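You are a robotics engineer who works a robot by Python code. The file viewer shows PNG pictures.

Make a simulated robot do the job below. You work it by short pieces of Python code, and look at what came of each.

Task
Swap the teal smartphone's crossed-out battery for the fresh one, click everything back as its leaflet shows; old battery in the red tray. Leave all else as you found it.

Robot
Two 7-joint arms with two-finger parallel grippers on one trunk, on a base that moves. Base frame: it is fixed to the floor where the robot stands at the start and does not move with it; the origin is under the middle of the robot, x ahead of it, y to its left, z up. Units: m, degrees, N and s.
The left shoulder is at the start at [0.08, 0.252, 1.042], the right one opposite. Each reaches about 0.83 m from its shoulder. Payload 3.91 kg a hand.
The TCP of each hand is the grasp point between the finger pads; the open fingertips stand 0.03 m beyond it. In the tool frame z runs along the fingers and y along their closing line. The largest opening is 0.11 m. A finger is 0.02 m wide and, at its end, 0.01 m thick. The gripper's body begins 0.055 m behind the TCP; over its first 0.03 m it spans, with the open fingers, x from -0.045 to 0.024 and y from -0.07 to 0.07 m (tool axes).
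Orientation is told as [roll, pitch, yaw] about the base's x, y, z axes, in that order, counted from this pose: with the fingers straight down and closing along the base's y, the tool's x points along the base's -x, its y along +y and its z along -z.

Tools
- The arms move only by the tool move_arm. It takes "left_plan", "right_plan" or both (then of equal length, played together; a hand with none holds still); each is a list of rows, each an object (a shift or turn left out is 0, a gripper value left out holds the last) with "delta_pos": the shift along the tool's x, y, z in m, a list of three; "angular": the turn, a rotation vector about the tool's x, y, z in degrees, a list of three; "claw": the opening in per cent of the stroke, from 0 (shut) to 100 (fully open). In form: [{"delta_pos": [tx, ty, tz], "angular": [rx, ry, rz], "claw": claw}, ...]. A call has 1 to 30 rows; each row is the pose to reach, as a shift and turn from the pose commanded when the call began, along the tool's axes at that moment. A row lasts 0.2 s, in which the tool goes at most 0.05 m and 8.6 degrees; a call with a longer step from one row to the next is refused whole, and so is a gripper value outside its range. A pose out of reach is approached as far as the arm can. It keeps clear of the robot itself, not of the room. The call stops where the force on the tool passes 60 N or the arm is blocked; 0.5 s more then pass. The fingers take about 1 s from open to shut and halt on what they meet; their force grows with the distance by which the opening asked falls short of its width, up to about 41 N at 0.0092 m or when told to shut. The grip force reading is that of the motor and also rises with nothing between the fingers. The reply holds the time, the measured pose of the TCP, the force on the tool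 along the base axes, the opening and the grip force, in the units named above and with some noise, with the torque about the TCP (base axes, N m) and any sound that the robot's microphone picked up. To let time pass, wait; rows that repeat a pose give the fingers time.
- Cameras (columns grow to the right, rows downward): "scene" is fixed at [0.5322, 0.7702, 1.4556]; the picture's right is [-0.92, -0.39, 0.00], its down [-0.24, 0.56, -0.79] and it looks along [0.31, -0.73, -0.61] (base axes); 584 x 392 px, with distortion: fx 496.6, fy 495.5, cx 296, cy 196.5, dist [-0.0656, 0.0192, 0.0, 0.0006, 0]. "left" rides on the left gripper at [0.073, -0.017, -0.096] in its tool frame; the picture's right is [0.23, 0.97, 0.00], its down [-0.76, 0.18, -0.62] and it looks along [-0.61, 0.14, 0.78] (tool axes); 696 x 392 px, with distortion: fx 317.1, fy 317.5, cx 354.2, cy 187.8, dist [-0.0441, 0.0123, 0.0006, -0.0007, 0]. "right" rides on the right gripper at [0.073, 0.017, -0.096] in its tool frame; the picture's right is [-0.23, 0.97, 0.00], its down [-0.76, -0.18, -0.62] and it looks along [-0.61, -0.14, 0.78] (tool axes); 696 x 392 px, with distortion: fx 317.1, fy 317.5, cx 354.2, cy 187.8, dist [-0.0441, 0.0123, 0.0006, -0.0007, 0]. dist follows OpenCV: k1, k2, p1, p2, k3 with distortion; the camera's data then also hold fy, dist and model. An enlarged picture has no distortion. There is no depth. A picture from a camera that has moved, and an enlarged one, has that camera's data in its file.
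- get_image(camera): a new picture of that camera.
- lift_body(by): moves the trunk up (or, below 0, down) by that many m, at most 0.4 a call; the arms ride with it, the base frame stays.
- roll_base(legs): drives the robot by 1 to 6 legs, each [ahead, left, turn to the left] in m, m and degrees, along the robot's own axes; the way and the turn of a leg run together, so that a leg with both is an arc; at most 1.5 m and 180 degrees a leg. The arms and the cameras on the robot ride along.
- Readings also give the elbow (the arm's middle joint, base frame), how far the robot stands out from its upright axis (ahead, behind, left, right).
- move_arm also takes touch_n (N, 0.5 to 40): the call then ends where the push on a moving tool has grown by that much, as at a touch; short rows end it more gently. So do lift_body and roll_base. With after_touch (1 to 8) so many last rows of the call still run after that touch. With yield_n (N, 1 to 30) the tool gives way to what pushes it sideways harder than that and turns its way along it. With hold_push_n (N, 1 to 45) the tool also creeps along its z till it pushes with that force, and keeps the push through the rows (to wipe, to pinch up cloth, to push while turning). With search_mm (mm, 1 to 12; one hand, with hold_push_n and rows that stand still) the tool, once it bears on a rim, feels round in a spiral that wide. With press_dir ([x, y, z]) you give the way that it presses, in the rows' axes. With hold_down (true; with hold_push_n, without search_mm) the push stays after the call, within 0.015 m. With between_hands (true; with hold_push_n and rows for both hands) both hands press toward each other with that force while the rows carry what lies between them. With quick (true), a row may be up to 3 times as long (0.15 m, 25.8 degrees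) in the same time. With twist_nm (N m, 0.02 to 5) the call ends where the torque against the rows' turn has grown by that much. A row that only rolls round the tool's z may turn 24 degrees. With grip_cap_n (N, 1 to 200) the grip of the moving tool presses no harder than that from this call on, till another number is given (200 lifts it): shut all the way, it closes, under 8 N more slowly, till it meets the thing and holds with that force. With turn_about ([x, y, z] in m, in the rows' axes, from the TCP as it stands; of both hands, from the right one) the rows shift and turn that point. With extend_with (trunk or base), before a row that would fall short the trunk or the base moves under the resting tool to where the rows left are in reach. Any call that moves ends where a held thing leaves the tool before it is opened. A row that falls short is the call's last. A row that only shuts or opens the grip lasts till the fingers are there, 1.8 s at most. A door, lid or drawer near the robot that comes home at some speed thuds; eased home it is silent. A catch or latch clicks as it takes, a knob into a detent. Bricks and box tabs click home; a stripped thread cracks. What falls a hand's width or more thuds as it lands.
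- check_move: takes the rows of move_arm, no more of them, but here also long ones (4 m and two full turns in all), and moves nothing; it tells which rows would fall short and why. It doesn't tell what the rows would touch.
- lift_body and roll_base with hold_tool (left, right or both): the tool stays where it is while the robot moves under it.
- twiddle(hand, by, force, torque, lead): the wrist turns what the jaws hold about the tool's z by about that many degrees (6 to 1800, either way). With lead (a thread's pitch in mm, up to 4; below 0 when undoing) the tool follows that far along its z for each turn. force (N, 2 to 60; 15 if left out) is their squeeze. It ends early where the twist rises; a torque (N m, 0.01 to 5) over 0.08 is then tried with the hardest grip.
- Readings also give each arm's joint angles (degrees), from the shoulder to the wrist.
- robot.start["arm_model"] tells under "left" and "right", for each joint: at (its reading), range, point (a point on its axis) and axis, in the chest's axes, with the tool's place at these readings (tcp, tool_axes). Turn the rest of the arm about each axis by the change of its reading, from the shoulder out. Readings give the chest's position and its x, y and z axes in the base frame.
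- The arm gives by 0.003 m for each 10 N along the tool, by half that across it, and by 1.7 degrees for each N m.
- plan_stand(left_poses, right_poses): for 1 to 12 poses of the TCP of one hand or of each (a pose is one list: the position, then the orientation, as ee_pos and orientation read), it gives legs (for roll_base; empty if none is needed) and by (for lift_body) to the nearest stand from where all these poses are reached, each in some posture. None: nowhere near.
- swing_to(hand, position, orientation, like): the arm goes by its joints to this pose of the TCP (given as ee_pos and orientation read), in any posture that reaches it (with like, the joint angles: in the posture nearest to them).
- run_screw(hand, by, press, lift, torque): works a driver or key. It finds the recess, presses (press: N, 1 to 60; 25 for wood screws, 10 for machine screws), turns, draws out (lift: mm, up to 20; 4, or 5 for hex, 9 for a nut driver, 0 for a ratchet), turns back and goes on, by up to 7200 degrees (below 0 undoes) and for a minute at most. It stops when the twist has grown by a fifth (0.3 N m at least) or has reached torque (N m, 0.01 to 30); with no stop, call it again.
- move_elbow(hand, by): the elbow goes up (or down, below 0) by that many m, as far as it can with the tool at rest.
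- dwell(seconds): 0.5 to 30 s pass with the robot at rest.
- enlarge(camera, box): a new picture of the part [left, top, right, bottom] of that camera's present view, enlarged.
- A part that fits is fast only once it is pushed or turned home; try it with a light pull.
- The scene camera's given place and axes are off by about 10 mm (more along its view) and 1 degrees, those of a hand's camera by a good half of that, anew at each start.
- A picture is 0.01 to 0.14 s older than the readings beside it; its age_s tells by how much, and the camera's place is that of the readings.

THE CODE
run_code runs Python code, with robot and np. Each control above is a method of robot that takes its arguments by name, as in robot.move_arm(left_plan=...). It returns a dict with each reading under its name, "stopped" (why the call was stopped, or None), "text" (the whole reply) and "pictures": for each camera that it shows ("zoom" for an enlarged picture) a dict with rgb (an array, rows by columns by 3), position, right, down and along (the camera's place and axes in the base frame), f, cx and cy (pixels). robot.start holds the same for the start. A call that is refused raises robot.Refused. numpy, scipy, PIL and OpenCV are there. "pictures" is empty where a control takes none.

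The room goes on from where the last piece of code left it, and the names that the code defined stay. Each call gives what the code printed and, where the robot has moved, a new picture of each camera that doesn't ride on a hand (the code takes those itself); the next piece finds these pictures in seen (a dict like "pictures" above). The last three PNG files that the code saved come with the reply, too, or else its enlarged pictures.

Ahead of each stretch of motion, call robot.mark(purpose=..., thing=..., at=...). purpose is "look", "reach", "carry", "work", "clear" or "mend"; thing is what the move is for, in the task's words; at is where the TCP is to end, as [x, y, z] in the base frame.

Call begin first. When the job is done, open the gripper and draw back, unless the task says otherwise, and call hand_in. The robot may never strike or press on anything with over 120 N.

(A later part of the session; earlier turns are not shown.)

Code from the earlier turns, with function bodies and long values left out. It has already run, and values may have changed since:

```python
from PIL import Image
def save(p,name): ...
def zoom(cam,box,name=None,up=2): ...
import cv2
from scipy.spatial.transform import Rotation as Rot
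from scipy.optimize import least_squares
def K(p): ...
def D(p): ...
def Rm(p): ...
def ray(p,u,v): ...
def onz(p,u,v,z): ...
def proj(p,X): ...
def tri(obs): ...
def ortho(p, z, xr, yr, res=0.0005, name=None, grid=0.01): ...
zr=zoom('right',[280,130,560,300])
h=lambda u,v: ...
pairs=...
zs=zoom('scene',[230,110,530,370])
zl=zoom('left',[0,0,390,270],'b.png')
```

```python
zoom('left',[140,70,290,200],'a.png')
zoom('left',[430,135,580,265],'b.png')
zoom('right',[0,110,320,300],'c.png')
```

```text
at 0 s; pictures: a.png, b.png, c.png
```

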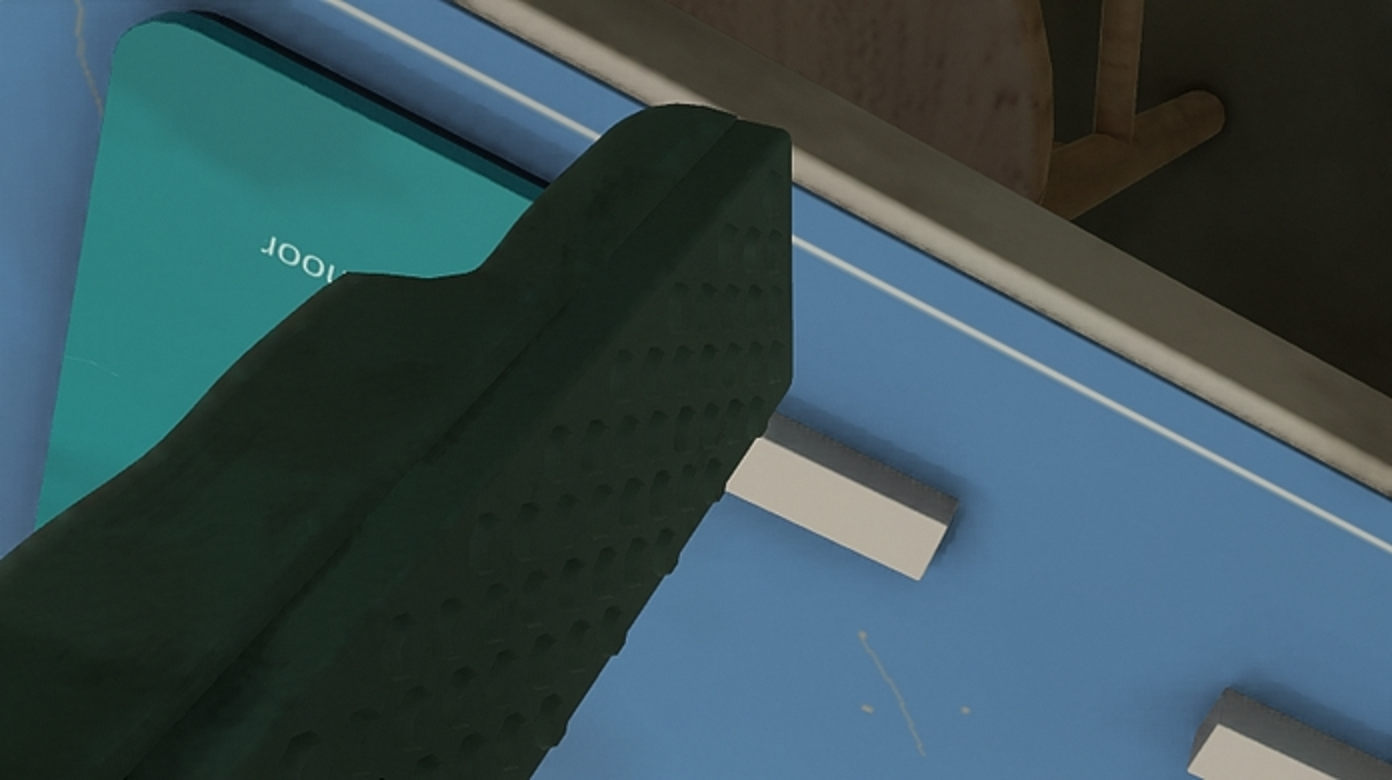

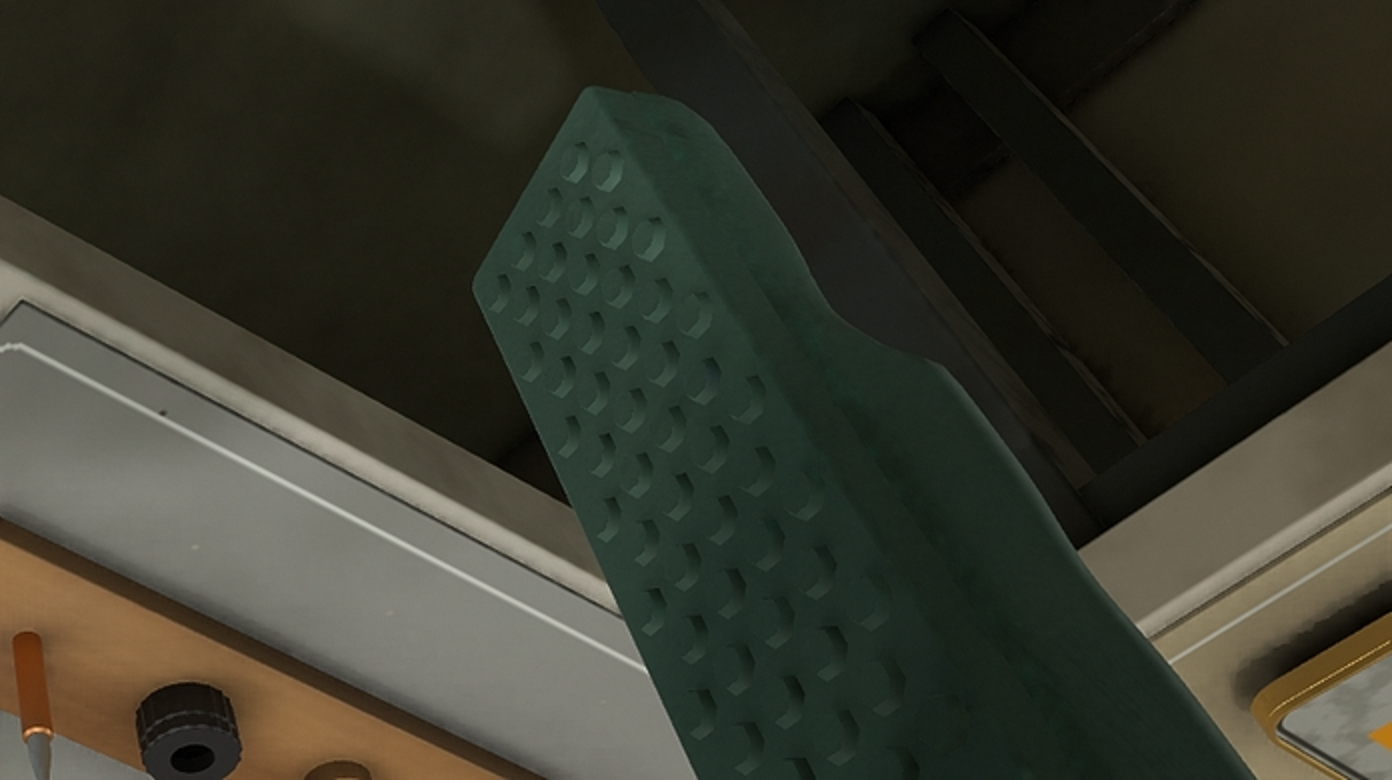

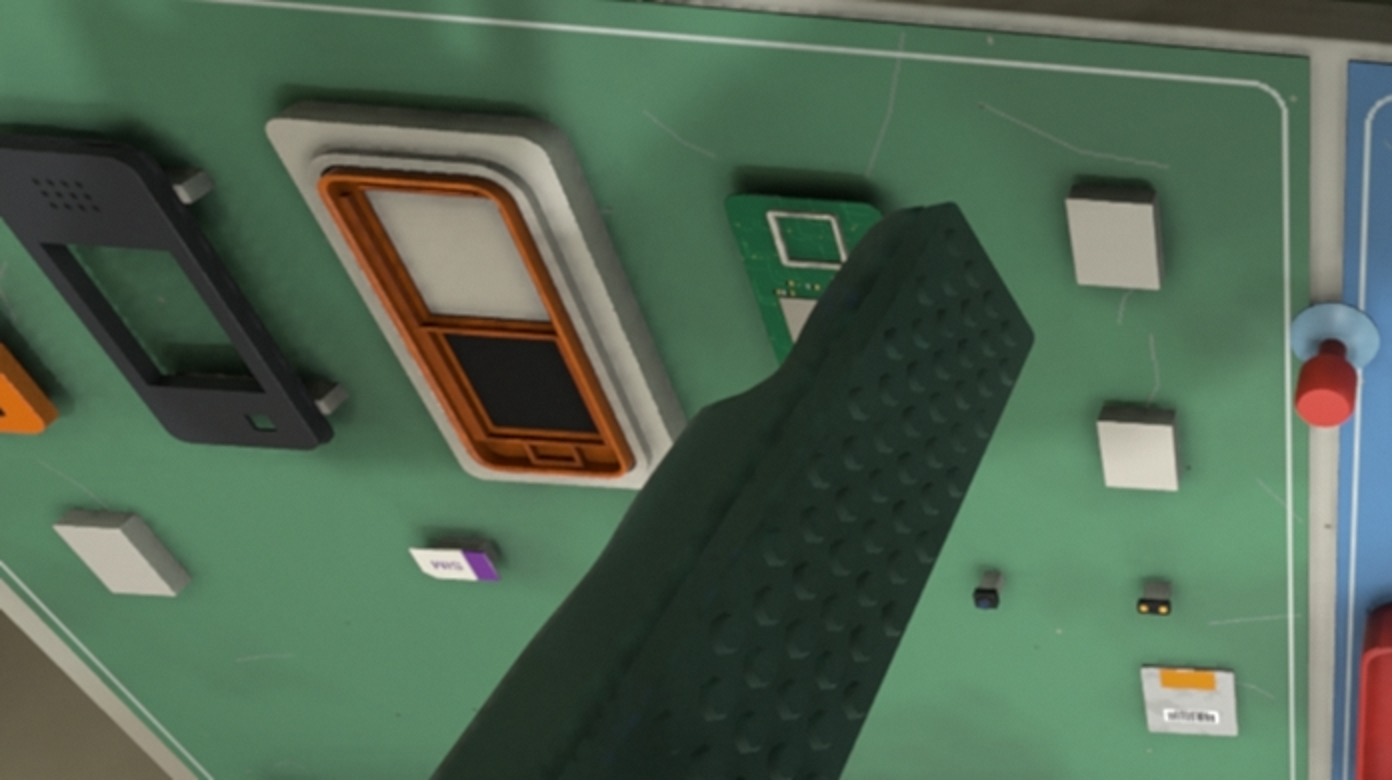

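```python
R0=np.diag([-1.,1,-1])
def Rori(o): return Rot.from_euler('xyz',o,degrees=True).as_matrix()@R0
def ori(R): return Rot.from_matrix(R@R0.T).as_euler('xyz',degrees=True)
r=robot.enlarge(camera='left',box=[140,70,290,200]); print(r.keys()); za=r['pictures']['zoom']
zb=zoom('left',[430,135,580,265])
for z in (za,zb): print({k:v for k,v in z.items() if k!='rgb'})
s=robot.start
Tp=np.array(s['left_ee_pos']);TR=Rori(s['left_orientation'])
def intool(p,pos,R):
    q=dict(p); q['position']=R.T@(np.array(p['position'])-pos)
    for k in('right','down','along'): q[k]=R.T@np.array(p[k])
    return q
for z,y,pts in((za,-0.055,[(791,129),(792,385)]),(zb,0.055,[(588,84),(471,286)])):
    q=intool(z,Tp,TR); print(q['position'],q['right'],q['down'],q['along'])
    for uv in pts:
        o,d=ray(q,*h(*uv)); print(o+d*(y-o[1])/d[1], o+d*(0.03-o[2])/d[2])
for i in range(3):
    r=robot.get_image(camera='left'); print(r.keys(), r['pictures']['left']['position'],r['pictures']['left']['along'])
zc=zoom('right',[140,140,290,270],'a.png')
zd=zoom('right',[440,80,590,210],'b.png')
```

```text
dict_keys(['stopped', 'text', '2.93 times; it has an f, cx and cy of its own', 'pictures'])
{'position': array([0.3656, 0.207 , 1.0909]), 'right': array([-0.2274,  0.9738, -0.0008]), 'down': array([0.7611, 0.1783, 0.6237]), 'along': array([ 0.6075,  0.1412, -0.7817]), 'f': 929.9, 'cx': 763.2, 'cy': 353.2, 'age_s': 0.024}
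{'position': array([0.3656, 0.207 , 1.0909]), 'right': array([-0.2274,  0.9738, -0.0008]), 'down': array([0.7611, 0.1783, 0.6237]), 'along': array([ 0.6075,  0.1412, -0.7817]), 'f': 929.9, 'cx': -102.7, 'cy': 158.3, 'age_s': 0.024}
[ 0.0717 -0.0161 -0.0958] [0.2274 0.9738 0.0004] [-0.7622  0.1783 -0.6224] [-0.6061  0.1412  0.7828]
[ 0.0121 -0.055   0.0309] [ 0.0125 -0.0547  0.03  ]
[-0.0082 -0.055   0.0304] [-0.008  -0.0549  0.03  ]
[ 0.0717 -0.0161 -0.0958] [0.2274 0.9738 0.0004] [-0.7622  0.1783 -0.6224] [-0.6061  0.1412  0.7828]
[0.0167 0.055  0.0188] [0.0113 0.0619 0.03  ]
[-0.0021  0.055   0.0188] [-0.0093  0.062   0.03  ]
dict_keys(['stopped', 'text', 'taken', 'pictures']) [0.3656 0.207  1.0909] [ 0.6075  0.1412 -0.7817]
dict_keys(['stopped', 'text', 'taken', 'pictures']) [0.3656 0.207  1.0909] [ 0.6075  0.1412 -0.7817]
dict_keys(['stopped', 'text', 'taken', 'pictures']) [0.3656 0.207  1.0909] [ 0.6075  0.1412 -0.7817]
at 0 s; pictures: a.png, b.png
```

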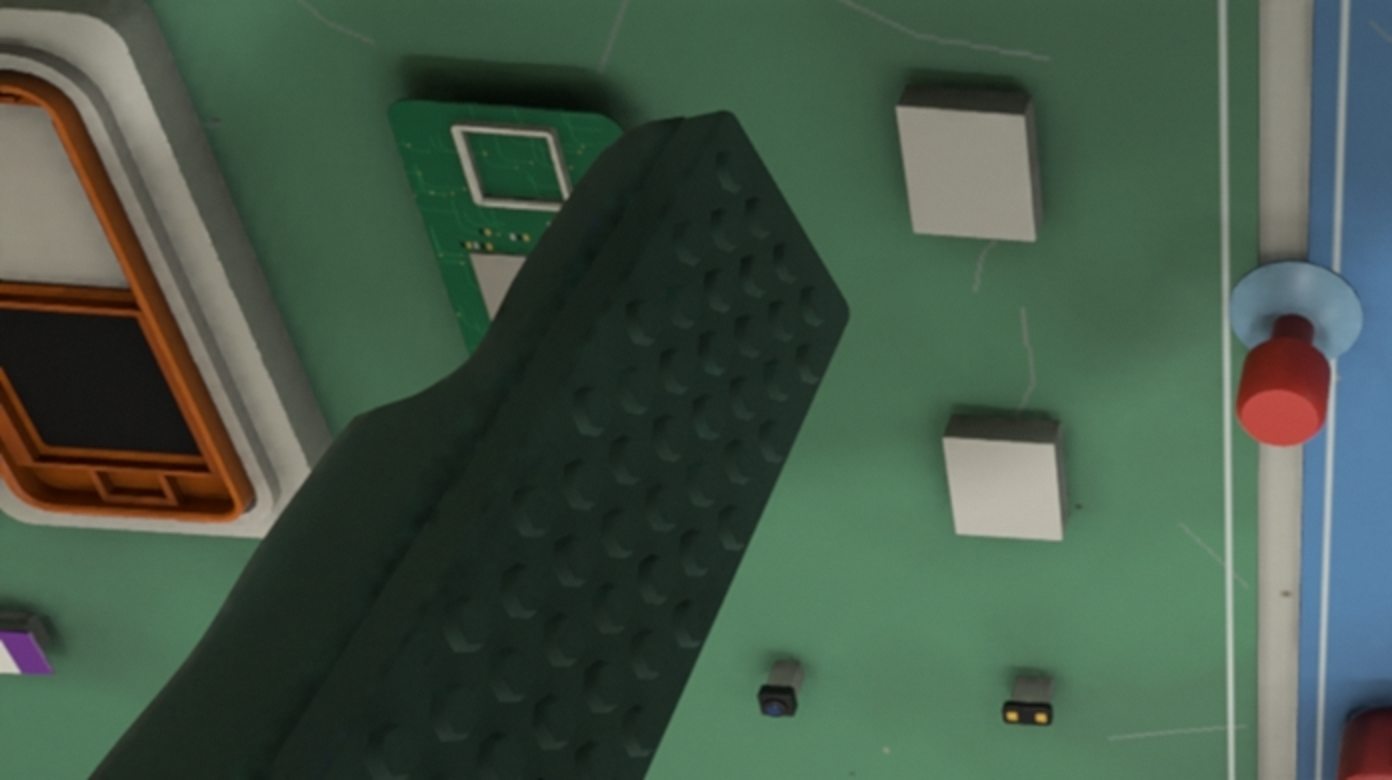

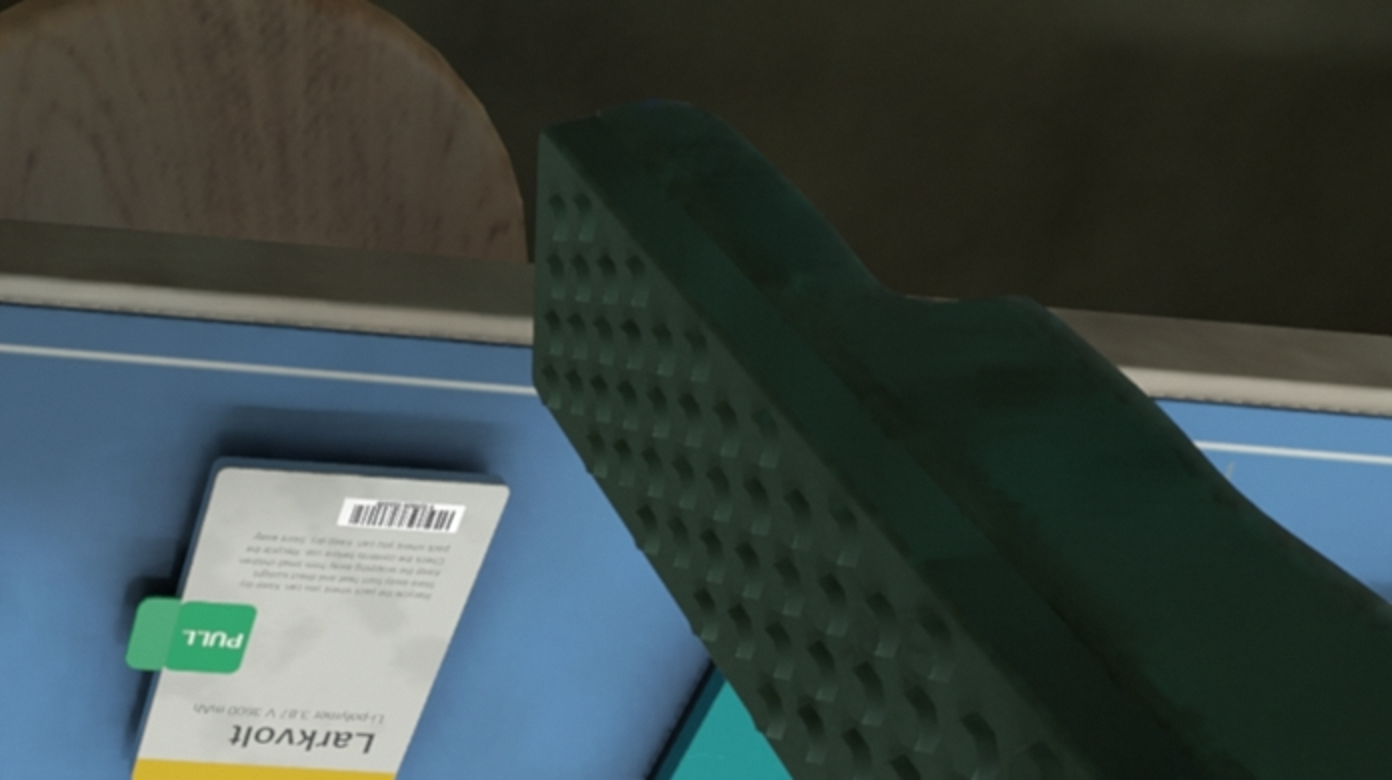

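```python
import time
def mosaic(cam,box=None,n=3):
    # undistorted composite of enlarged tiles, n times the base scale
    W,H=(584,392) if cam=='scene' else (696,392)
    f0,cx0,cy0=(496.6,296,196.5) if cam=='scene' else (317.1,354.2,187.8)
    if box is None: box=[0,0,W,H]
    tw,th=W/n,H/n
    nx=max(1,int(np.ceil((box[2]-box[0]-tw)/(tw*0.9)))+1); ny=max(1,int(np.ceil((box[3]-box[1]-th)/(th*0.9)))+1)
    xs=np.linspace(box[0],box[2]-tw,nx) if nx>1 else [np.clip((box[0]+box[2]-tw)/2,0,W-tw)]
    ys=np.linspace(box[1],box[3]-th,ny) if ny>1 else [np.clip((box[1]+box[3]-th)/2,0,H-th)]
    f=f0*n; m=25; cx=(cx0-xs[0]+m)*n; cy=(cy0-ys[0]+m)*n
    w=int((xs[-1]-xs[0]+tw+2*m)*n); hh=int((ys[-1]-ys[0]+th+2*m)*n)
    acc=np.zeros((hh,w,3),np.float32); wt=np.zeros((hh,w),np.float32)
    for y in ys:
        for x in xs:
            p=zoom(cam,[int(round(x)),int(round(y)),int(round(x+tw)),int(round(y+th))])
            s=f/p['f']; M=np.array([[s,0,cx-s*p['cx']],[0,s,cy-s*p['cy']]])
            im=np.asarray(p['rgb']).astype(np.float32)
            a=np.minimum.outer(np.minimum(np.arange(im.shape[0]),np.arange(im.shape[0])[::-1]),np.minimum(np.arange(im.shape[1]),np.arange(im.shape[1])[::-1])).astype(np.float32)
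            a=np.clip(a-2,0,25)
            aw=cv2.warpAffine(a,M,(w,hh)); acc+=cv2.warpAffine(im,M,(w,hh),flags=cv2.INTER_CUBIC)*aw[...,None]; wt+=aw
    q={k:np.array(p[k]) for k in('position','right','down','along')}
    q.update(f=f,cx=cx,cy=cy,cam=cam,rgb=np.clip(acc/np.maximum(wt,1e-6)[...,None],0,255).astype(np.uint8))
    return q
t=time.time()
V={}
V['s0']=mosaic('scene',[255,130,510,335],5)
V['l0']=mosaic('left',[0,0,420,270],4)
V['r0']=mosaic('right',[240,120,696,300],4)
print(time.time()-t)
for k,nm in zip(('s0','l0','r0'),'abc'): save(V[k],nm+'.png'); print(V[k]['rgb'].shape)
```

```text
16.81968903541565
(1275, 1525, 3)
(1280, 1880, 3)
(920, 2024, 3)
at 0 s; pictures: a.png, b.png
```

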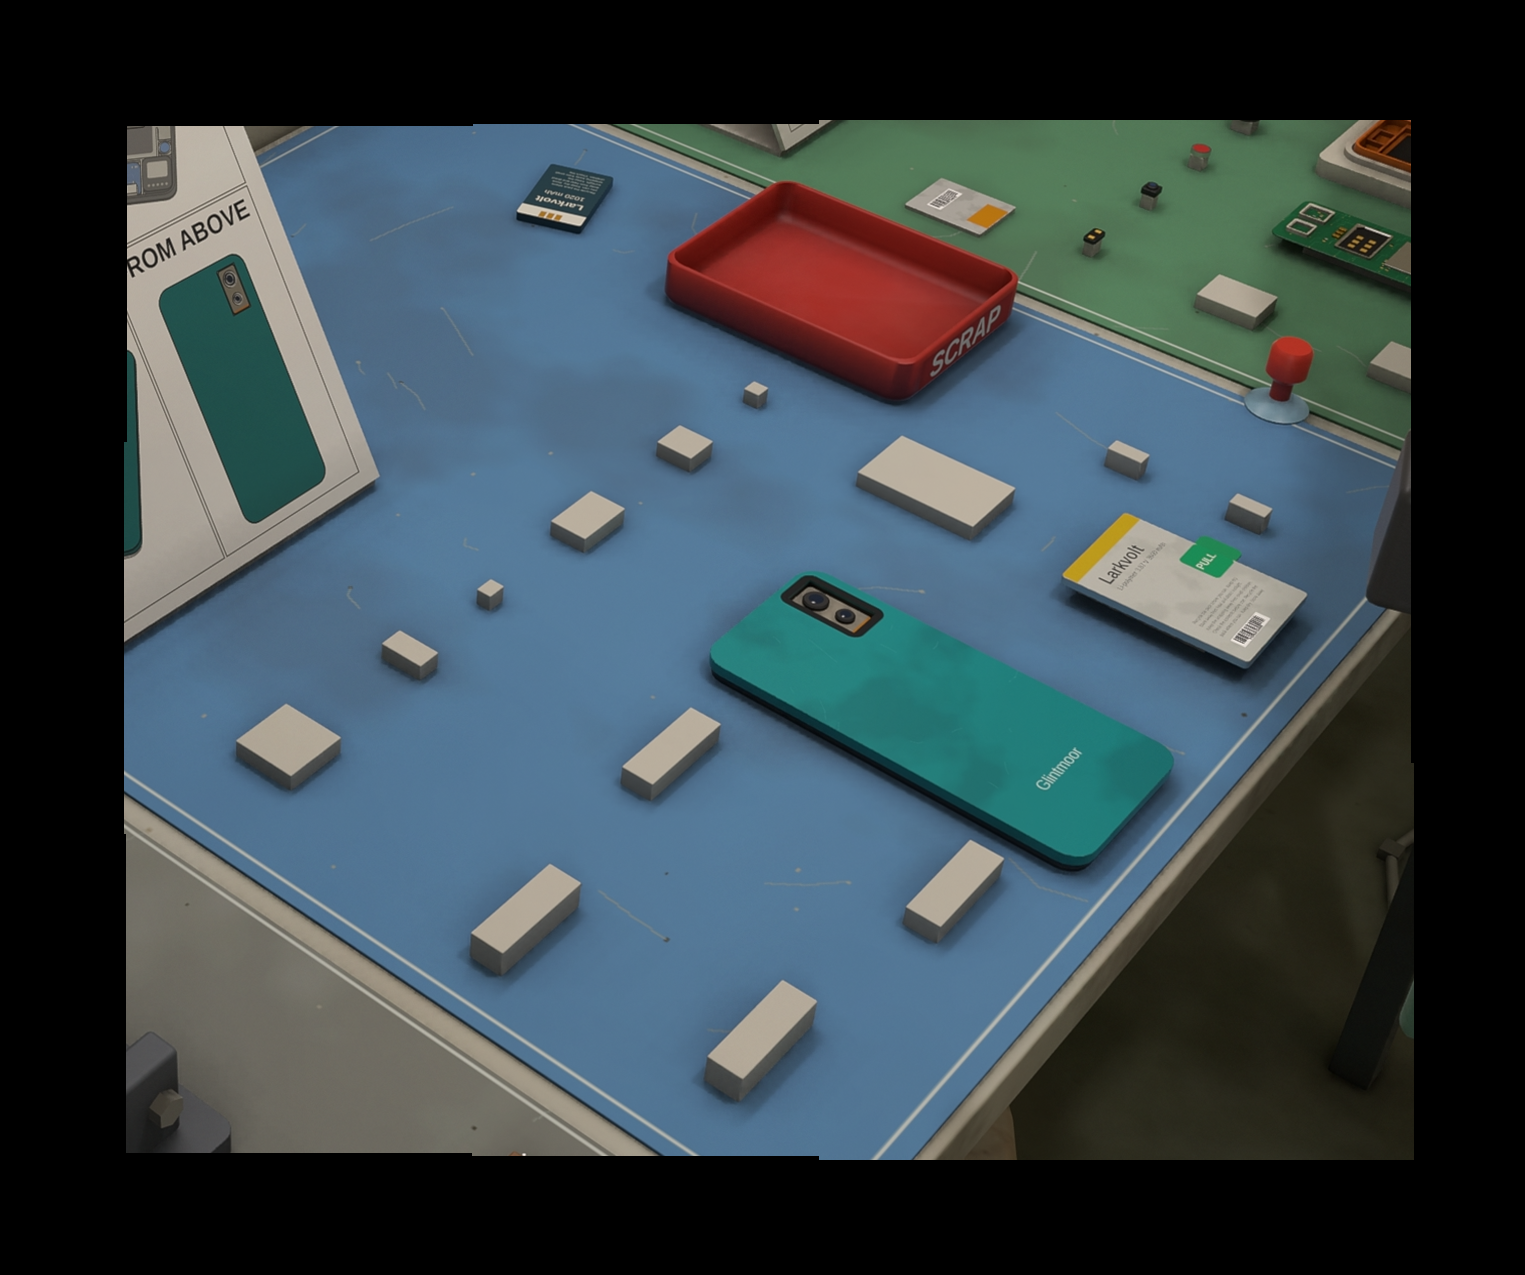

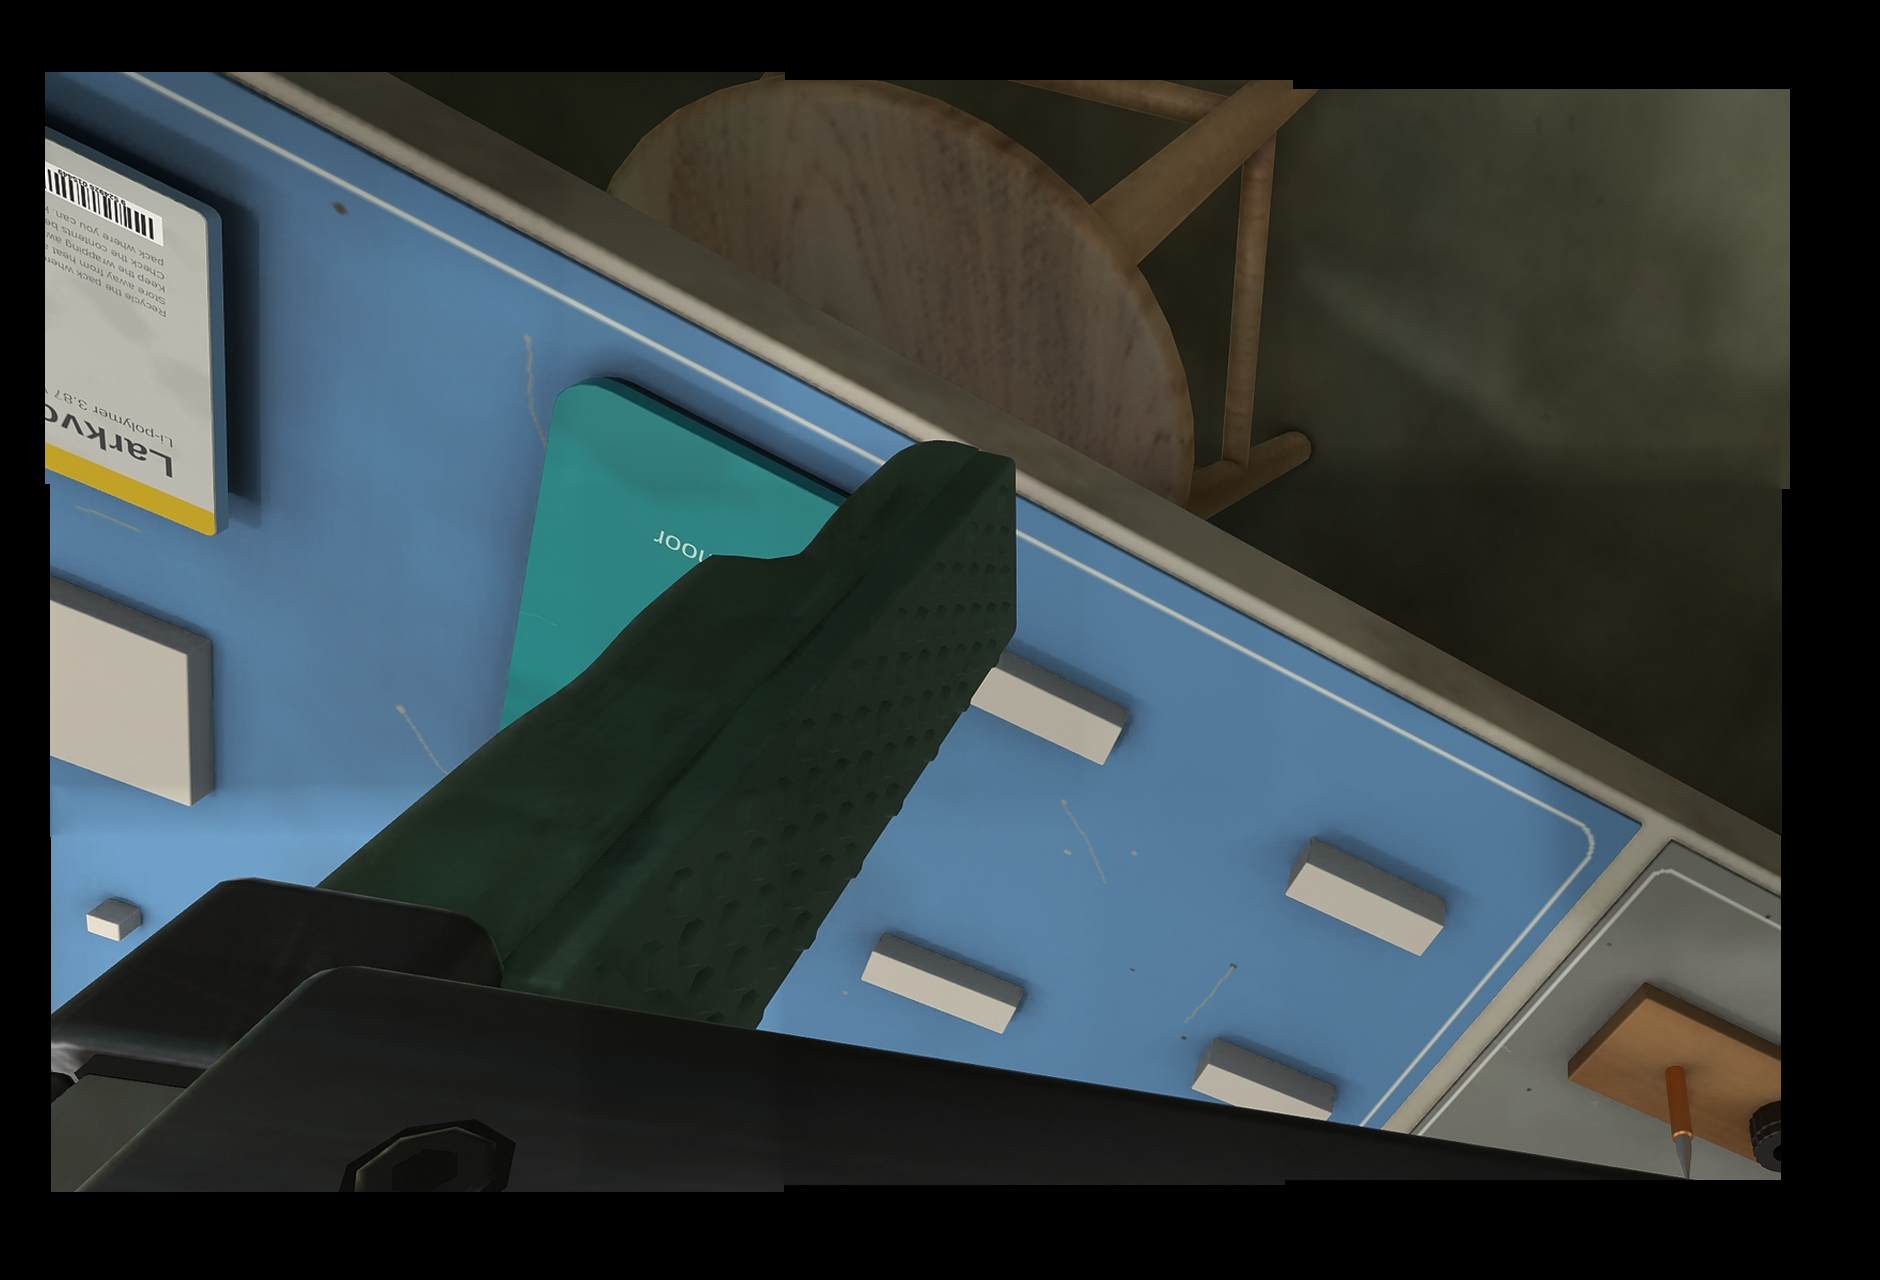

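```python
Image.fromarray(V['r0']['rgb'][:, :2000]).save('a.png')
```

```text
at 0 s; pictures: a.png
```

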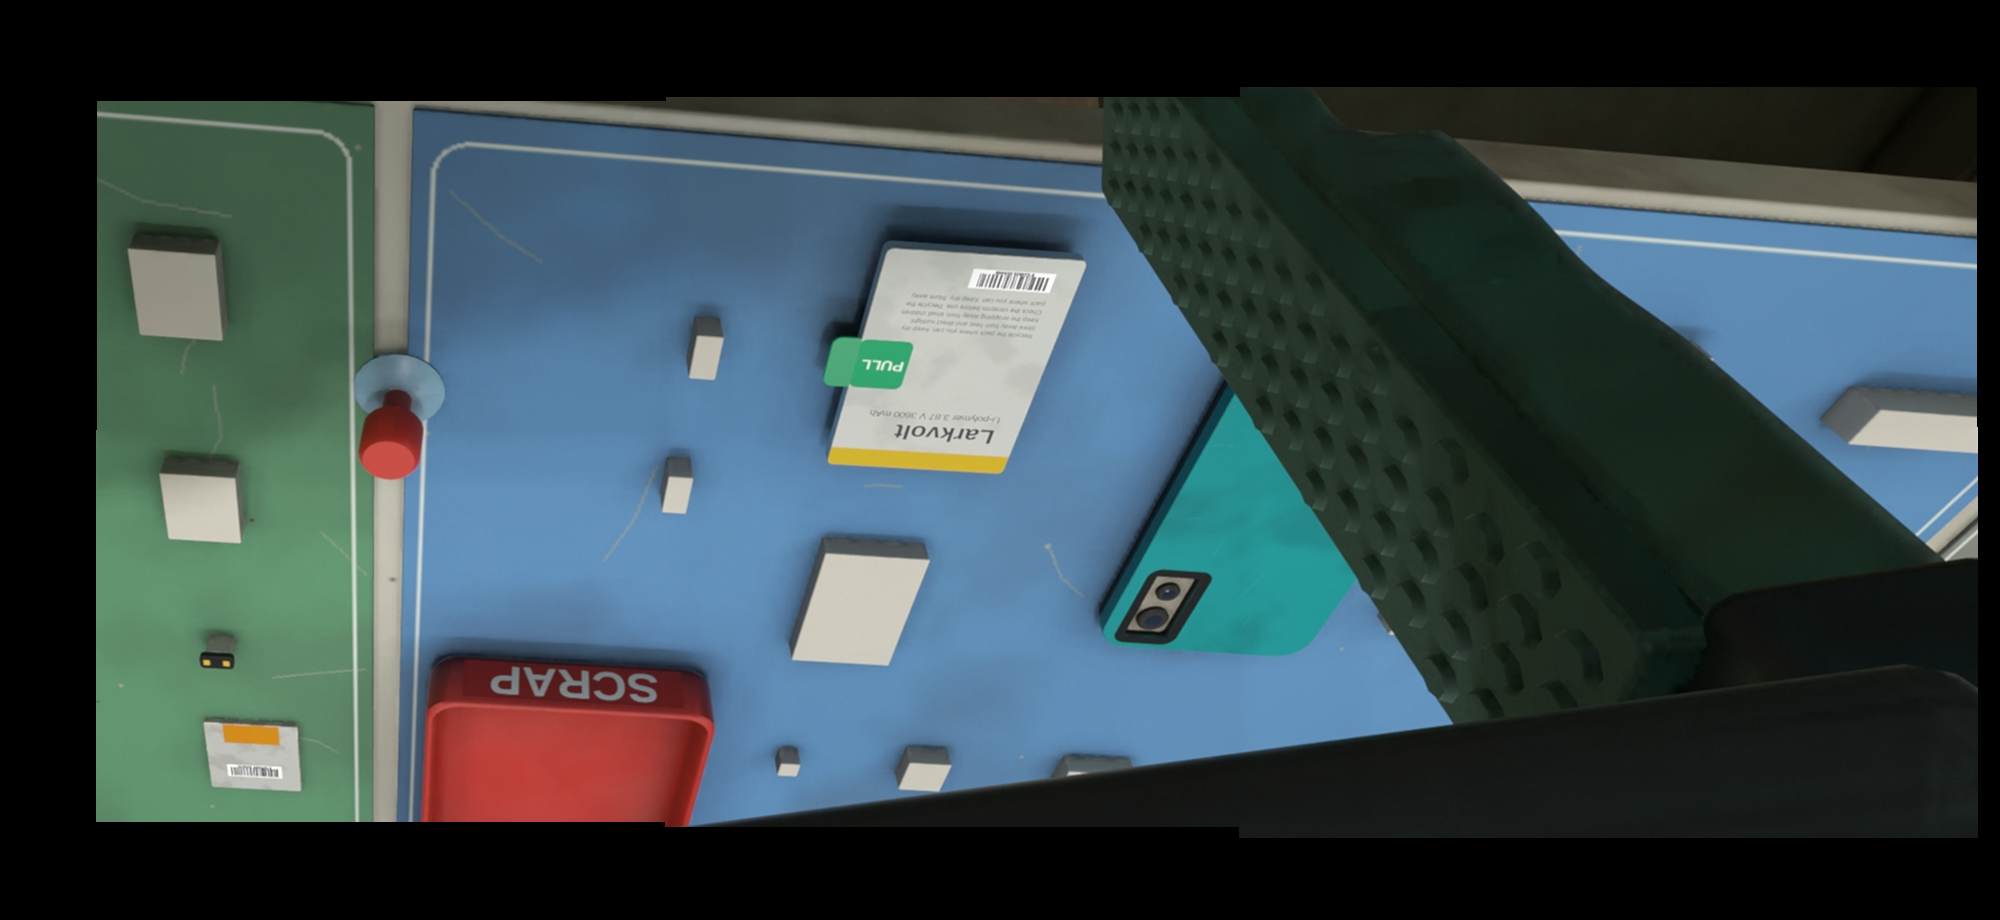

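```python
print({k:V['r0'][k] for k in('position','right','down','along')})
q=intool(V['r0'],np.array(s['right_ee_pos']),Rori(s['right_orientation'])); print(q['position'],q['right'],q['down'],q['along'])
def mount(sg):
    al=np.array([-0.6066,0.1414*sg,0.7823]); al/=np.linalg.norm(al)
    ri=np.cross(al,[0,0,1.]); ri/=np.linalg.norm(ri)
    return np.array([0.073,-0.017*sg,-0.096]),np.array([ri,np.cross(al,ri),al]).T
MNT={'left':mount(1),'right':mount(-1)}
def toolpose(p,cam=None):
    t,M=MNT[cam or p['cam']]; R=Rm(p)@M.T
    return np.array(p['position'])-R@t,R
for k in('l0','r0'):
    a,b=toolpose(V[k]); print(a,ori(b))
OBS={}
def add(v,**kw):
    for k,x in kw.items():
        if isinstance(x,dict):
            for c,uv in x.items(): OBS[(v,k+'_'+c)]=np.array(uv,float)
        else: OBS[(v,k)]=np.array(x,float)
Q=lambda *a:dict(zip(('FR','NR','NL','FL'),a))
add('s0',A1=Q((970,840),(1004,858),(937,925),(904,907)),A2=Q((691,708),(720,724),(651,784),(622,767)),B1=Q((782,980),(817,1000),(740,1079),(706,1058)),B2=Q((550,864),(581,883),(501,954),(471,934)),
 Big=Q((902,436),(1015,489),(973,527),(857,473)),F1=Q((1237,494),(1272,509),(1262,518),(1228,503)),F2=Q((1116,440),(1149,456),(1139,464),(1106,449)),T=Q((755,381),(768,387),(758,395),(744,389)),S=Q((680,425),(713,441),(690,458),(657,442)),G1=Q((1219,275),(1277,299),(1254,316),(1196,292)),
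 d1=(1244,715),d2=(921,591),d3=(849,882),d4=(798,870),d5=(796,909),d6=(666,873),d7=(667,939),d8=(653,697),d9=(641,503))
add('l0',A1=dict(NL=(1122,731),FL=(1103,765),FR=(971,701)),A2=Q((861,979),(876,951),(1017,1004),(1002,1034)),B1=Q((1286,894),(1306,861),(1443,925),(1421,956)),B2=dict(NR=(1210,1064),FR=(1192,1089)),Big=dict(NL=(187,654),FL=(191,806)),T=Q((88,931),(87,915),(118,925),(120,941)),
 d1=(340,208),d2=(400,709),d3=(1063,802),d4=(1067,852),d5=(1134,853),d6=(1132,969),d7=(1233,966),d8=(845,993))
add('r0',Big=Q((792,659),(824,552),(929,559),(888,665)),F1=Q((689,378),(696,336),(722,338),(715,379)),F2=Q((662,512),(667,476),(692,478),(686,513)),T=Q((777,775),(780,762),(800,763),(797,776)),S=Q((898,789),(908,762),(951,764),(940,791)),G1=Q((168,539),(160,473),(237,477),(240,543)),B1=dict(NR=(1881,409),FR=(1847,444)),d2=(1048,546),d8=(1342,649),d9=(1021,757))
for z,c in((za,'left'),(zb,'left'),(zc,'right'),(zd,'right')): z['cam']=c
FING=[(za,1,-1,0.11,h(791,129)),(za,-1,-1,0.11,h(792,385)),(zb,1,1,0.11,h(588,84)),(zb,-1,1,0.11,h(471,286)),(zc,1,-1,0.11,h(731,109)),(zc,-1,-1,0.11,h(852,313)),(zd,1,1,0.11,h(540,129)),(zd,-1,1,0.11,h(533,385))]
CAL={c:np.zeros(6) for c in('scene','left','right')}
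def cor(p,cal=None):
    c=(cal or CAL)[p['cam']]; R=Rm(p); q=dict(p)
    q['position']=np.array(p['position'])+R@c[:3]; R2=R@Rot.from_rotvec(c[3:]).as_matrix()
    q['right'],q['down'],q['along']=R2.T; return q
PT={}; G=dict(zm=0.802,zb=0.810,fg=np.array([0.01,0,0.03]))
def BA(verbose=True):
    names=sorted({n for v,n in OBS}); idx={n:i for i,n in enumerate(names)}
    for n in names:
        if n not in PT:
            v=[v for v,m in OBS if m==n][0]; PT[n]=onz(cor(V[v]),*OBS[(v,n)],0.806)
    views=sorted({v for v,n in OBS}); per={v:[n for w,n in OBS if w==v] for v in views}
    cams=list(CAL)
    def un(x):
        cal={c:x[6*i:6*i+6] for i,c in enumerate(cams)}
        P=x[23:].reshape(-1,2); z=np.array([x[18] if n[0]=='d' else x[19] for n in names])
        return cal,np.c_[P,z],x[20:23]
    def res(x,det=False):
        cal,P,fg=un(x); out=[];dd={}
        for v in views:
            e=proj(cor(V[v],cal),P[[idx[n] for n in per[v]]])-np.array([OBS[(v,n)] for n in per[v]])
            dd[v]=e; out.append(e.ravel()/V[v].get('sig',1.0))
        fe=[]
        for z,sx,sy,w,uv in FING:
            t,R=toolpose(z); fe.append(proj(cor(z,cal),t+R@np.array([sx*fg[0],sy*(w/2+fg[1]),fg[2]]))[0]-uv)
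        dd['fing']=np.array(fe); out.append(np.ravel(fe)/1.0)
        for c in cams:
            k=1 if c=='scene' else 0.55
            out+= [cal[c][:3]/(0.008*k),cal[c][3:]/(0.012*k)]
        out.append((fg-[0.01,0,0.03])/[0.0004,0.0004,0.0005])
        return dd if det else np.concatenate(out)
    x0=np.r_[np.concatenate([CAL[c] for c in cams]),G['zm'],G['zb'],G['fg'],np.array([PT[n][:2] for n in names]).ravel()]
    o=least_squares(res,x0,x_scale=0.001,loss='soft_l1',f_scale=2)
    cal,P,fg=un(o.x); CAL.update(cal); G.update(zm=o.x[18],zb=o.x[19],fg=fg)
    for n in names: PT[n]=P[idx[n]]
    sd=np.sqrt(np.diag(np.linalg.inv(o.jac.T@o.jac)))
    if verbose:
        print(CAL,G); print('sd',sd[:23])
        for v,e in res(o.x,True).items(): print(v,len(e),'rms',np.sqrt((e**2).mean()),'max',np.abs(e).max())
BA()
for b in('A1','A2','B1','B2','Big','F1','F2'):
    c=np.array([PT[b+'_'+k] for k in('FR','NR','NL','FL')]); u=c[0]-c[1]+c[3]-c[2]; v=c[2]-c[1]+c[3]-c[0]
    print(b,c.mean(0),np.linalg.norm(u)/2,np.linalg.norm(v)/2,np.degrees(np.arctan2(u[1],u[0])),np.degrees(np.arctan2(-v[0],v[1])))
```

```text
{'position': array([ 0.2601, -0.133 ,  1.118 ]), 'right': array([ 0.2285,  0.9735, -0.0013]), 'down': array([ 0.7613, -0.1778,  0.6235]), 'along': array([ 0.6068, -0.1435, -0.7818])}
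[ 0.0737  0.0172 -0.0958] [-0.2285  0.9735  0.0013] [-0.7613 -0.1778 -0.6235] [-0.6068 -0.1435  0.7818]
[0.4387 0.224  0.995 ] [-0.0327 -0.0679  0.0235]
[ 0.3331 -0.1503  1.0221] [-0.0849 -0.029  -0.087 ]
{'scene': array([-0.0062,  0.012 ,  0.001 ,  0.0214,  0.0017, -0.0079]), 'left': array([-0.0011,  0.0011,  0.0079,  0.0024, -0.0105, -0.0128]), 'right': array([ 0.0017, -0.0054,  0.0133, -0.0087, -0.0065,  0.0026])} {'zm': np.float64(0.8022819913163246), 'zb': np.float64(0.8117299234216405), 'fg': array([0.0098, 0.0006, 0.0298])}
sd [0.0022 0.0024 0.0032 0.0018 0.0015 0.0013 0.0002 0.0006 0.0014 0.0027 0.0015 0.0009 0.0002 0.0004 0.0013 0.0016 0.0015 0.0009 0.0018 0.0018 0.0001
 0.0005 0.0005]
l0 27 rms 1.157607956578968 max 4.270221091362146
r0 29 rms 1.0267541941309815 max 4.739039398597697
s0 49 rms 1.7499950129215482 max 11.45005288797961
fing 8 rms 0.7536972958881375 max 1.953629674249754
A1 [0.57   0.1243 0.8117] 0.013010107170263383 0.03971135998109076 -4.20318950216373 -20.111871121904663
A2 [0.6815 0.0947 0.8117] 0.013950612359305897 0.04360136321028981 -20.34485060643353 -18.842557123196155
B1 [0.6153 0.2155 0.8117] 0.013817990943767977 0.04421025854341681 -17.320770799324546 -18.647776024149415
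B2 [0.7045 0.1955 0.8117] 0.013611700872335913 0.043315203861518915 -19.734883798600894 -18.400279057058302
Big [ 0.6251 -0.1115  0.8117] 0.05643905089792175 0.03657614287579992 -18.618739828476556 -18.448475393618693
F1 [ 0.5    -0.1456  0.8117] 0.015513907520303322 0.007879794276396691 -17.243879668922723 -19.28180689101863
F2 [ 0.5535 -0.1638  0.8117] 0.01589854857936627 0.008096912720075624 -17.296373510663823 -19.858028997451882
at 0 s; pictures: none, as the robot has not moved
```

```python
del OBS[('l0','A1_FR')]
BA()
YAW=-18.6
RW=Rot.from_euler('z',YAW,degrees=True).as_matrix()
def W(u,v,z): return RW@np.array([u,v,z])/1000   # table frame, mm -> base, m
def toW(X): return np.asarray(X)@RW*1000
def ow(p,z,ur,vr,res=0.2,name=None,grid=10,corr=True,gamma=None):
    if corr: p=cor(p)
    us=np.arange(ur[1],ur[0],-res); vs=np.arange(vr[1],vr[0],-res)
    U,Vv=np.meshgrid(us,vs,indexing='ij')
    X=np.stack([U.ravel(),Vv.ravel(),np.full(U.size,z)],1)@RW.T/1000
    uv=proj(p,X).reshape(*U.shape,2).astype(np.float32)
    im=cv2.remap(np.asarray(p['rgb']).astype(np.uint8),uv[...,0],uv[...,1],cv2.INTER_CUBIC)
    if gamma: im=(255*(im/255.)**gamma).astype(np.uint8)
    if grid:
        gu=np.arange(np.ceil(ur[0]/grid)*grid,ur[1],grid); gv=np.arange(np.ceil(vr[0]/grid)*grid,vr[1],grid)
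        for u in gu:
            i=int(round((ur[1]-u)/res)); cv2.putText(im,'%.0f'%u,(2,i+4),0,0.4,(255,255,0),1)
            for v in gv: cv2.circle(im,(int(round((vr[1]-v)/res)),i),1,(255,0,255),-1)
        for v in gv: cv2.putText(im,'%.0f'%v,(int(round((vr[1]-v)/res))-12,14),0,0.4,(255,255,0),1)
    if name: Image.fromarray(im).save(name)
    return im
def cat(ims,name,ax=1): Image.fromarray(np.concatenate(ims,ax)).save(name)
def blocks():
    for b in('A1','A2','B1','B2','Big','F1','F2'):
        c=toW(np.array([PT[b+'_'+k] for k in('FR','NR','NL','FL')])); print(b,c.mean(0).round(1),'u',c[[1,2],0].mean().round(1),c[[0,3],0].mean().round(1),'v',c[:2,1].mean().round(1),c[2:,1].mean().round(1))
blocks()
for nm,ob in dict(r=[('s0',1080,751),('l0',657,536)],lens=[('s0',845,615),('r0',1168,592)],bat=[('s0',1062,574),('l0',215,537),('r0',1003,474)]).items():
    X,e=tri([(cor(V[v]),a,b) for v,a,b in ob]); print(nm,toW(X),np.array(e)*1000)
cat([ow(V[k],813,(450,650),(160,290),0.22) for k in('s0','l0','r0')],'a.png')
```

```text
{'scene': array([-0.0048,  0.011 ,  0.0011,  0.0206,  0.0011, -0.0083]), 'left': array([-0.0009,  0.0012,  0.0079,  0.003 , -0.0113, -0.013 ]), 'right': array([ 0.0016, -0.0054,  0.0133, -0.0088, -0.0056,  0.0023])} {'zm': np.float64(0.8030599013844054), 'zb': np.float64(0.812405881901907), 'fg': array([0.0098, 0.0007, 0.0298])}
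sd [0.0021 0.0024 0.0032 0.0018 0.0015 0.0013 0.0002 0.0006 0.0014 0.0027 0.0015 0.0009 0.0002 0.0004 0.0013 0.0016 0.0015 0.0009 0.0018 0.0018 0.0001
 0.0005 0.0005]
l0 26 rms 1.1461779520482043 max 4.328068879523812
r0 29 rms 1.0459051820264267 max 4.986398381070899
s0 49 rms 1.1285524615198328 max 2.970347934898996
fing 8 rms 0.8155516604207953 max 2.103429018810459
A1 [500.3 297.7 812.4] u 493.7 506.9 v 276.1 319.2
A2 [614.9 306.9 812.4] u 607.9 621.8 v 285.1 328.6
B1 [513.8 400.  812.4] u 506.9 520.7 v 378.0 422.0
B2 [604.6 409.5 812.4] u 597.8 611.4 v 387.9 431.1
Big [627.3  93.8 812.4] u 599.1 655.5 v 75.5 112.1
F1 [519.8  21.6 812.4] u 512.0 527.5 v 17.6 25.5
F2 [576.3  21.4 812.4] u 568.3 584.2 v 17.4 25.4
r [499.7214 208.4741 813.7369] [0.2934 0.2934]
lens [608.2358 197.4839 811.5727] [0.1235 0.1235]
bat [554.5384 121.1734 815.8255] [0.3158 0.4109 0.1373]
at 0 s; pictures: a.png
```

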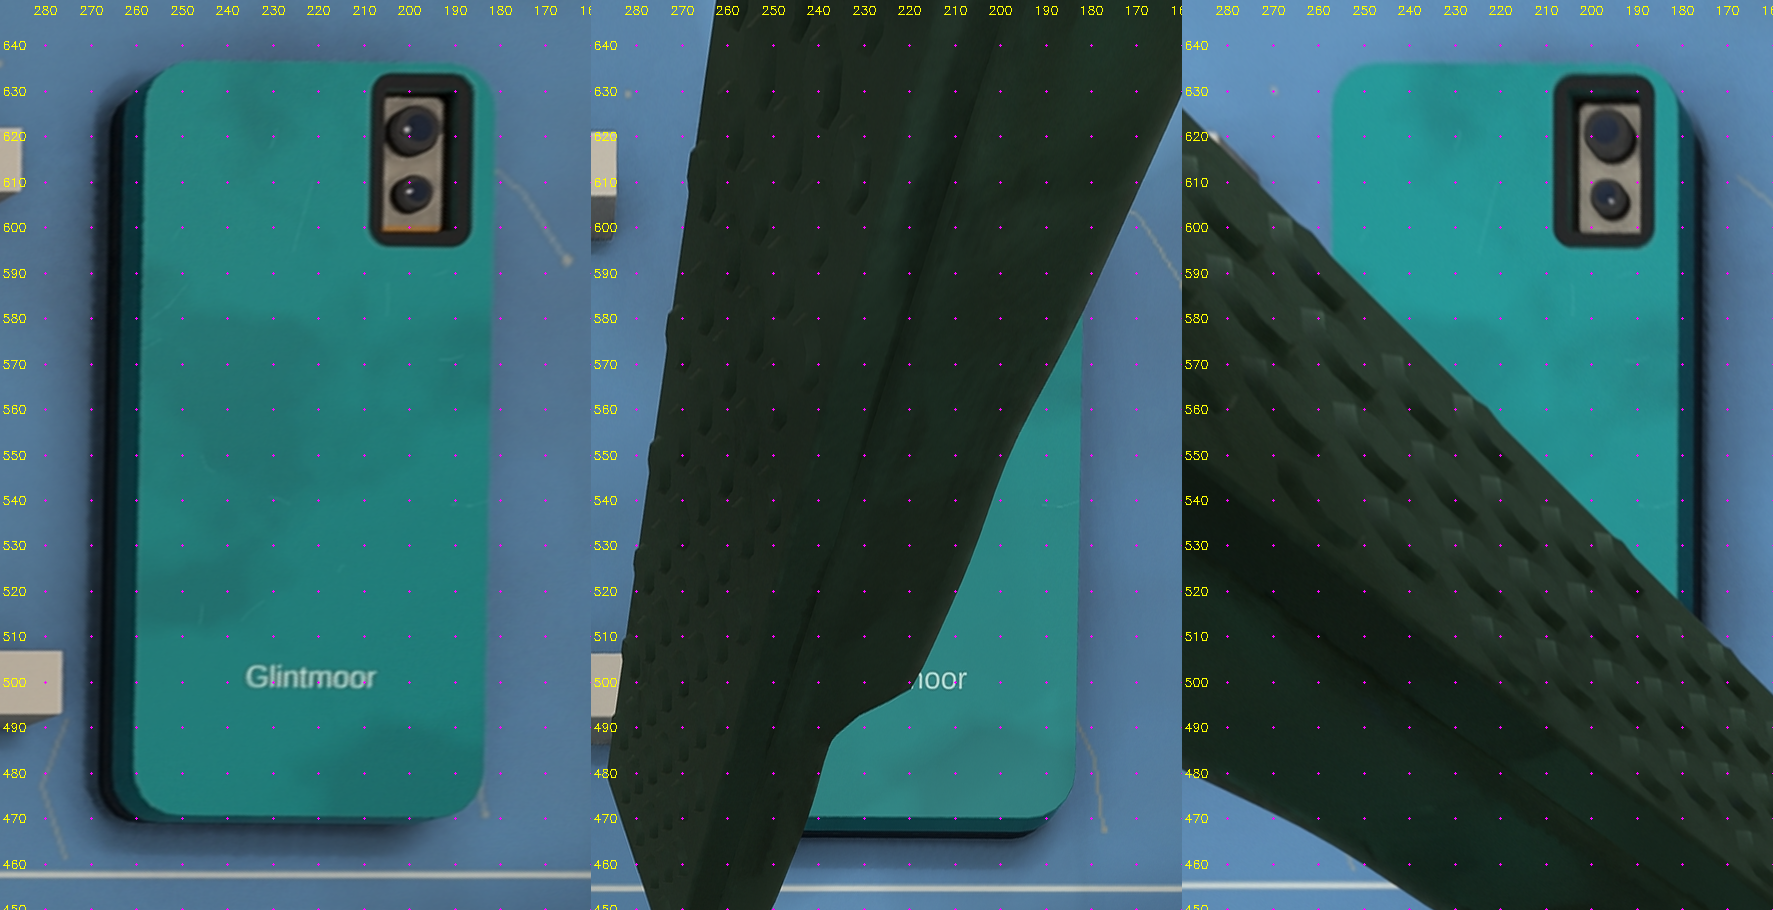

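```python
from scipy.interpolate import PchipInterpolator
def RY(dyaw=0,roll=0,pitch=0): return Rori([roll,pitch,YAW+dyaw])
def pose(hand):
    p=robot.get_image(camera=hand)['pictures'][hand]; return toolpose(p,hand)
def tip(ps): return toW(ps[0]+ps[1]@[0,0,0.03])
def P(u,v,ztip,dyaw=0,roll=0,pitch=0):
    R=RY(dyaw,roll,pitch); return W(u,v,ztip)-R@[0,0,0.03],R
def row(cur,tg,claw=None):
    d=dict(delta_pos=(cur[1].T@(tg[0]-cur[0])).tolist(),angular=Rot.from_matrix(cur[1].T@tg[1]).as_rotvec(degrees=True).tolist())
    if claw is not None: d['claw']=float(np.clip(claw/1.1,0,100))
    return d
def path(cur,wps,claw=None,step=0.035,astep=6.5,n=None,blend=0.02,claw_at=0):
    # polyline with rounded corners, eased at both ends; claw in mm
    pts=np.array([np.r_[cur[0],0,0,0]]+[np.r_[w[0],Rot.from_matrix(cur[1].T@w[1]).as_rotvec(degrees=True)] for w in wps])
    ln=lambda d:np.maximum(np.linalg.norm(d[...,:3],axis=-1)/step,np.linalg.norm(d[...,3:],axis=-1)/astep)
    dense=[pts[0]]
    for i in range(1,len(pts)-1):
        a,b,c=pts[i-1:i+2]
        fa=min(0.5,blend/max(np.linalg.norm((a-b)[:3]),1e-6)); fc=min(0.5,blend/max(np.linalg.norm((c-b)[:3]),1e-6))
        A=b+(a-b)*fa; C=b+(c-b)*fc
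        dense+=[(1-t)**2*A+2*t*(1-t)*b+t*t*C for t in np.linspace(0,1,12)]
    dense=np.array(dense+[pts[-1]]); S=np.r_[0,np.cumsum(ln(np.diff(dense,axis=0))+1e-9)]
    if n is None: n=int(np.ceil(S[-1]+1.7))
    wv=np.minimum(1,np.minimum(np.arange(n)+0.75,np.arange(n)[::-1]+0.6)/2.4); ss=np.cumsum(wv)/wv.sum()*S[-1]
    rows=[]
    for i,sv in enumerate(ss):
        x=np.array([np.interp(sv,S,dense[:,k]) for k in range(6)])
        rows.append(row(cur,(x[:3],cur[1]@Rot.from_rotvec(x[3:],degrees=True).as_matrix()),claw if i>=claw_at else None))
    return rows
LOG=[]
def rep(r,hand):
    ps=toolpose(r['pictures'][hand],hand) if hand in r['pictures'] else pose(hand)
    LOG.append((hand,ps,{k:v for k,v in r.items() if k!='pictures'}))
    o=ori(ps[1]); o[2]-=YAW
    print(hand,'t',r['time'],'tip',tip(ps).round(2),'ori',o.round(2),'| read',tip((np.array(r[hand+'_ee_pos']),Rori(r[hand+'_orientation']))).round(1),'F',(np.array(r[hand+'_contact_force'])@RW).round(1),'M',(np.array(r[hand+'_moment'])@RW).round(2),'w',r[hand+'_width'],'g',r[hand+'_finger_force'],'stop',r['stopped'])
    ex={k:v for k,v in r.items() if k not in robot.start}
    if ex: print('   ',ex)
    return ps
def go(hand,wps,claw=None,cur=None,step=0.035,astep=6.5,n=None,blend=0.02,claw_at=0,hold=0,**kw):
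    cur=cur or pose(hand); rows=path(cur,wps,claw,step,astep,n,blend,claw_at); rows+=[rows[-1]]*hold
    r=robot.move_arm(**{hand+'_plan':rows},**kw); rep(r,hand); return r
def chk(hand,wps):
    cur=pose(hand); print(robot.check_move(**{hand+'_plan':[row(cur,w) for w in wps]})['text'])
def mark(purpose,thing,ps): robot.mark(purpose=purpose,thing=thing,at=[float(x) for x in ps[0]])
chk('left',[P(553,221,870,-1),P(553,221,808,-1),P(559,405,850),P(559,405,808)])
chk('right',[P(553,221,870,-1),P(553,221,808,-1),P(515,93,850),P(548,21,810),P(715,5,815)])
chk('left',[P(553,221,870,-1),P(515,93,812),P(548,21,810),P(715,5,815)])
```

```text
every row is in reach
every row is in reach
left hand would fall short: row 3, 4 (row 3: the arm would meet the robot's body; short by 0.014 m and 0.0 degrees; no clear posture reaches the last pose from here; it does with the base 0.141 m ahead and -0.141 to the left; with extend_with the robot looks for a place from which the rows are in reach)
at 0 s; pictures: scene
```

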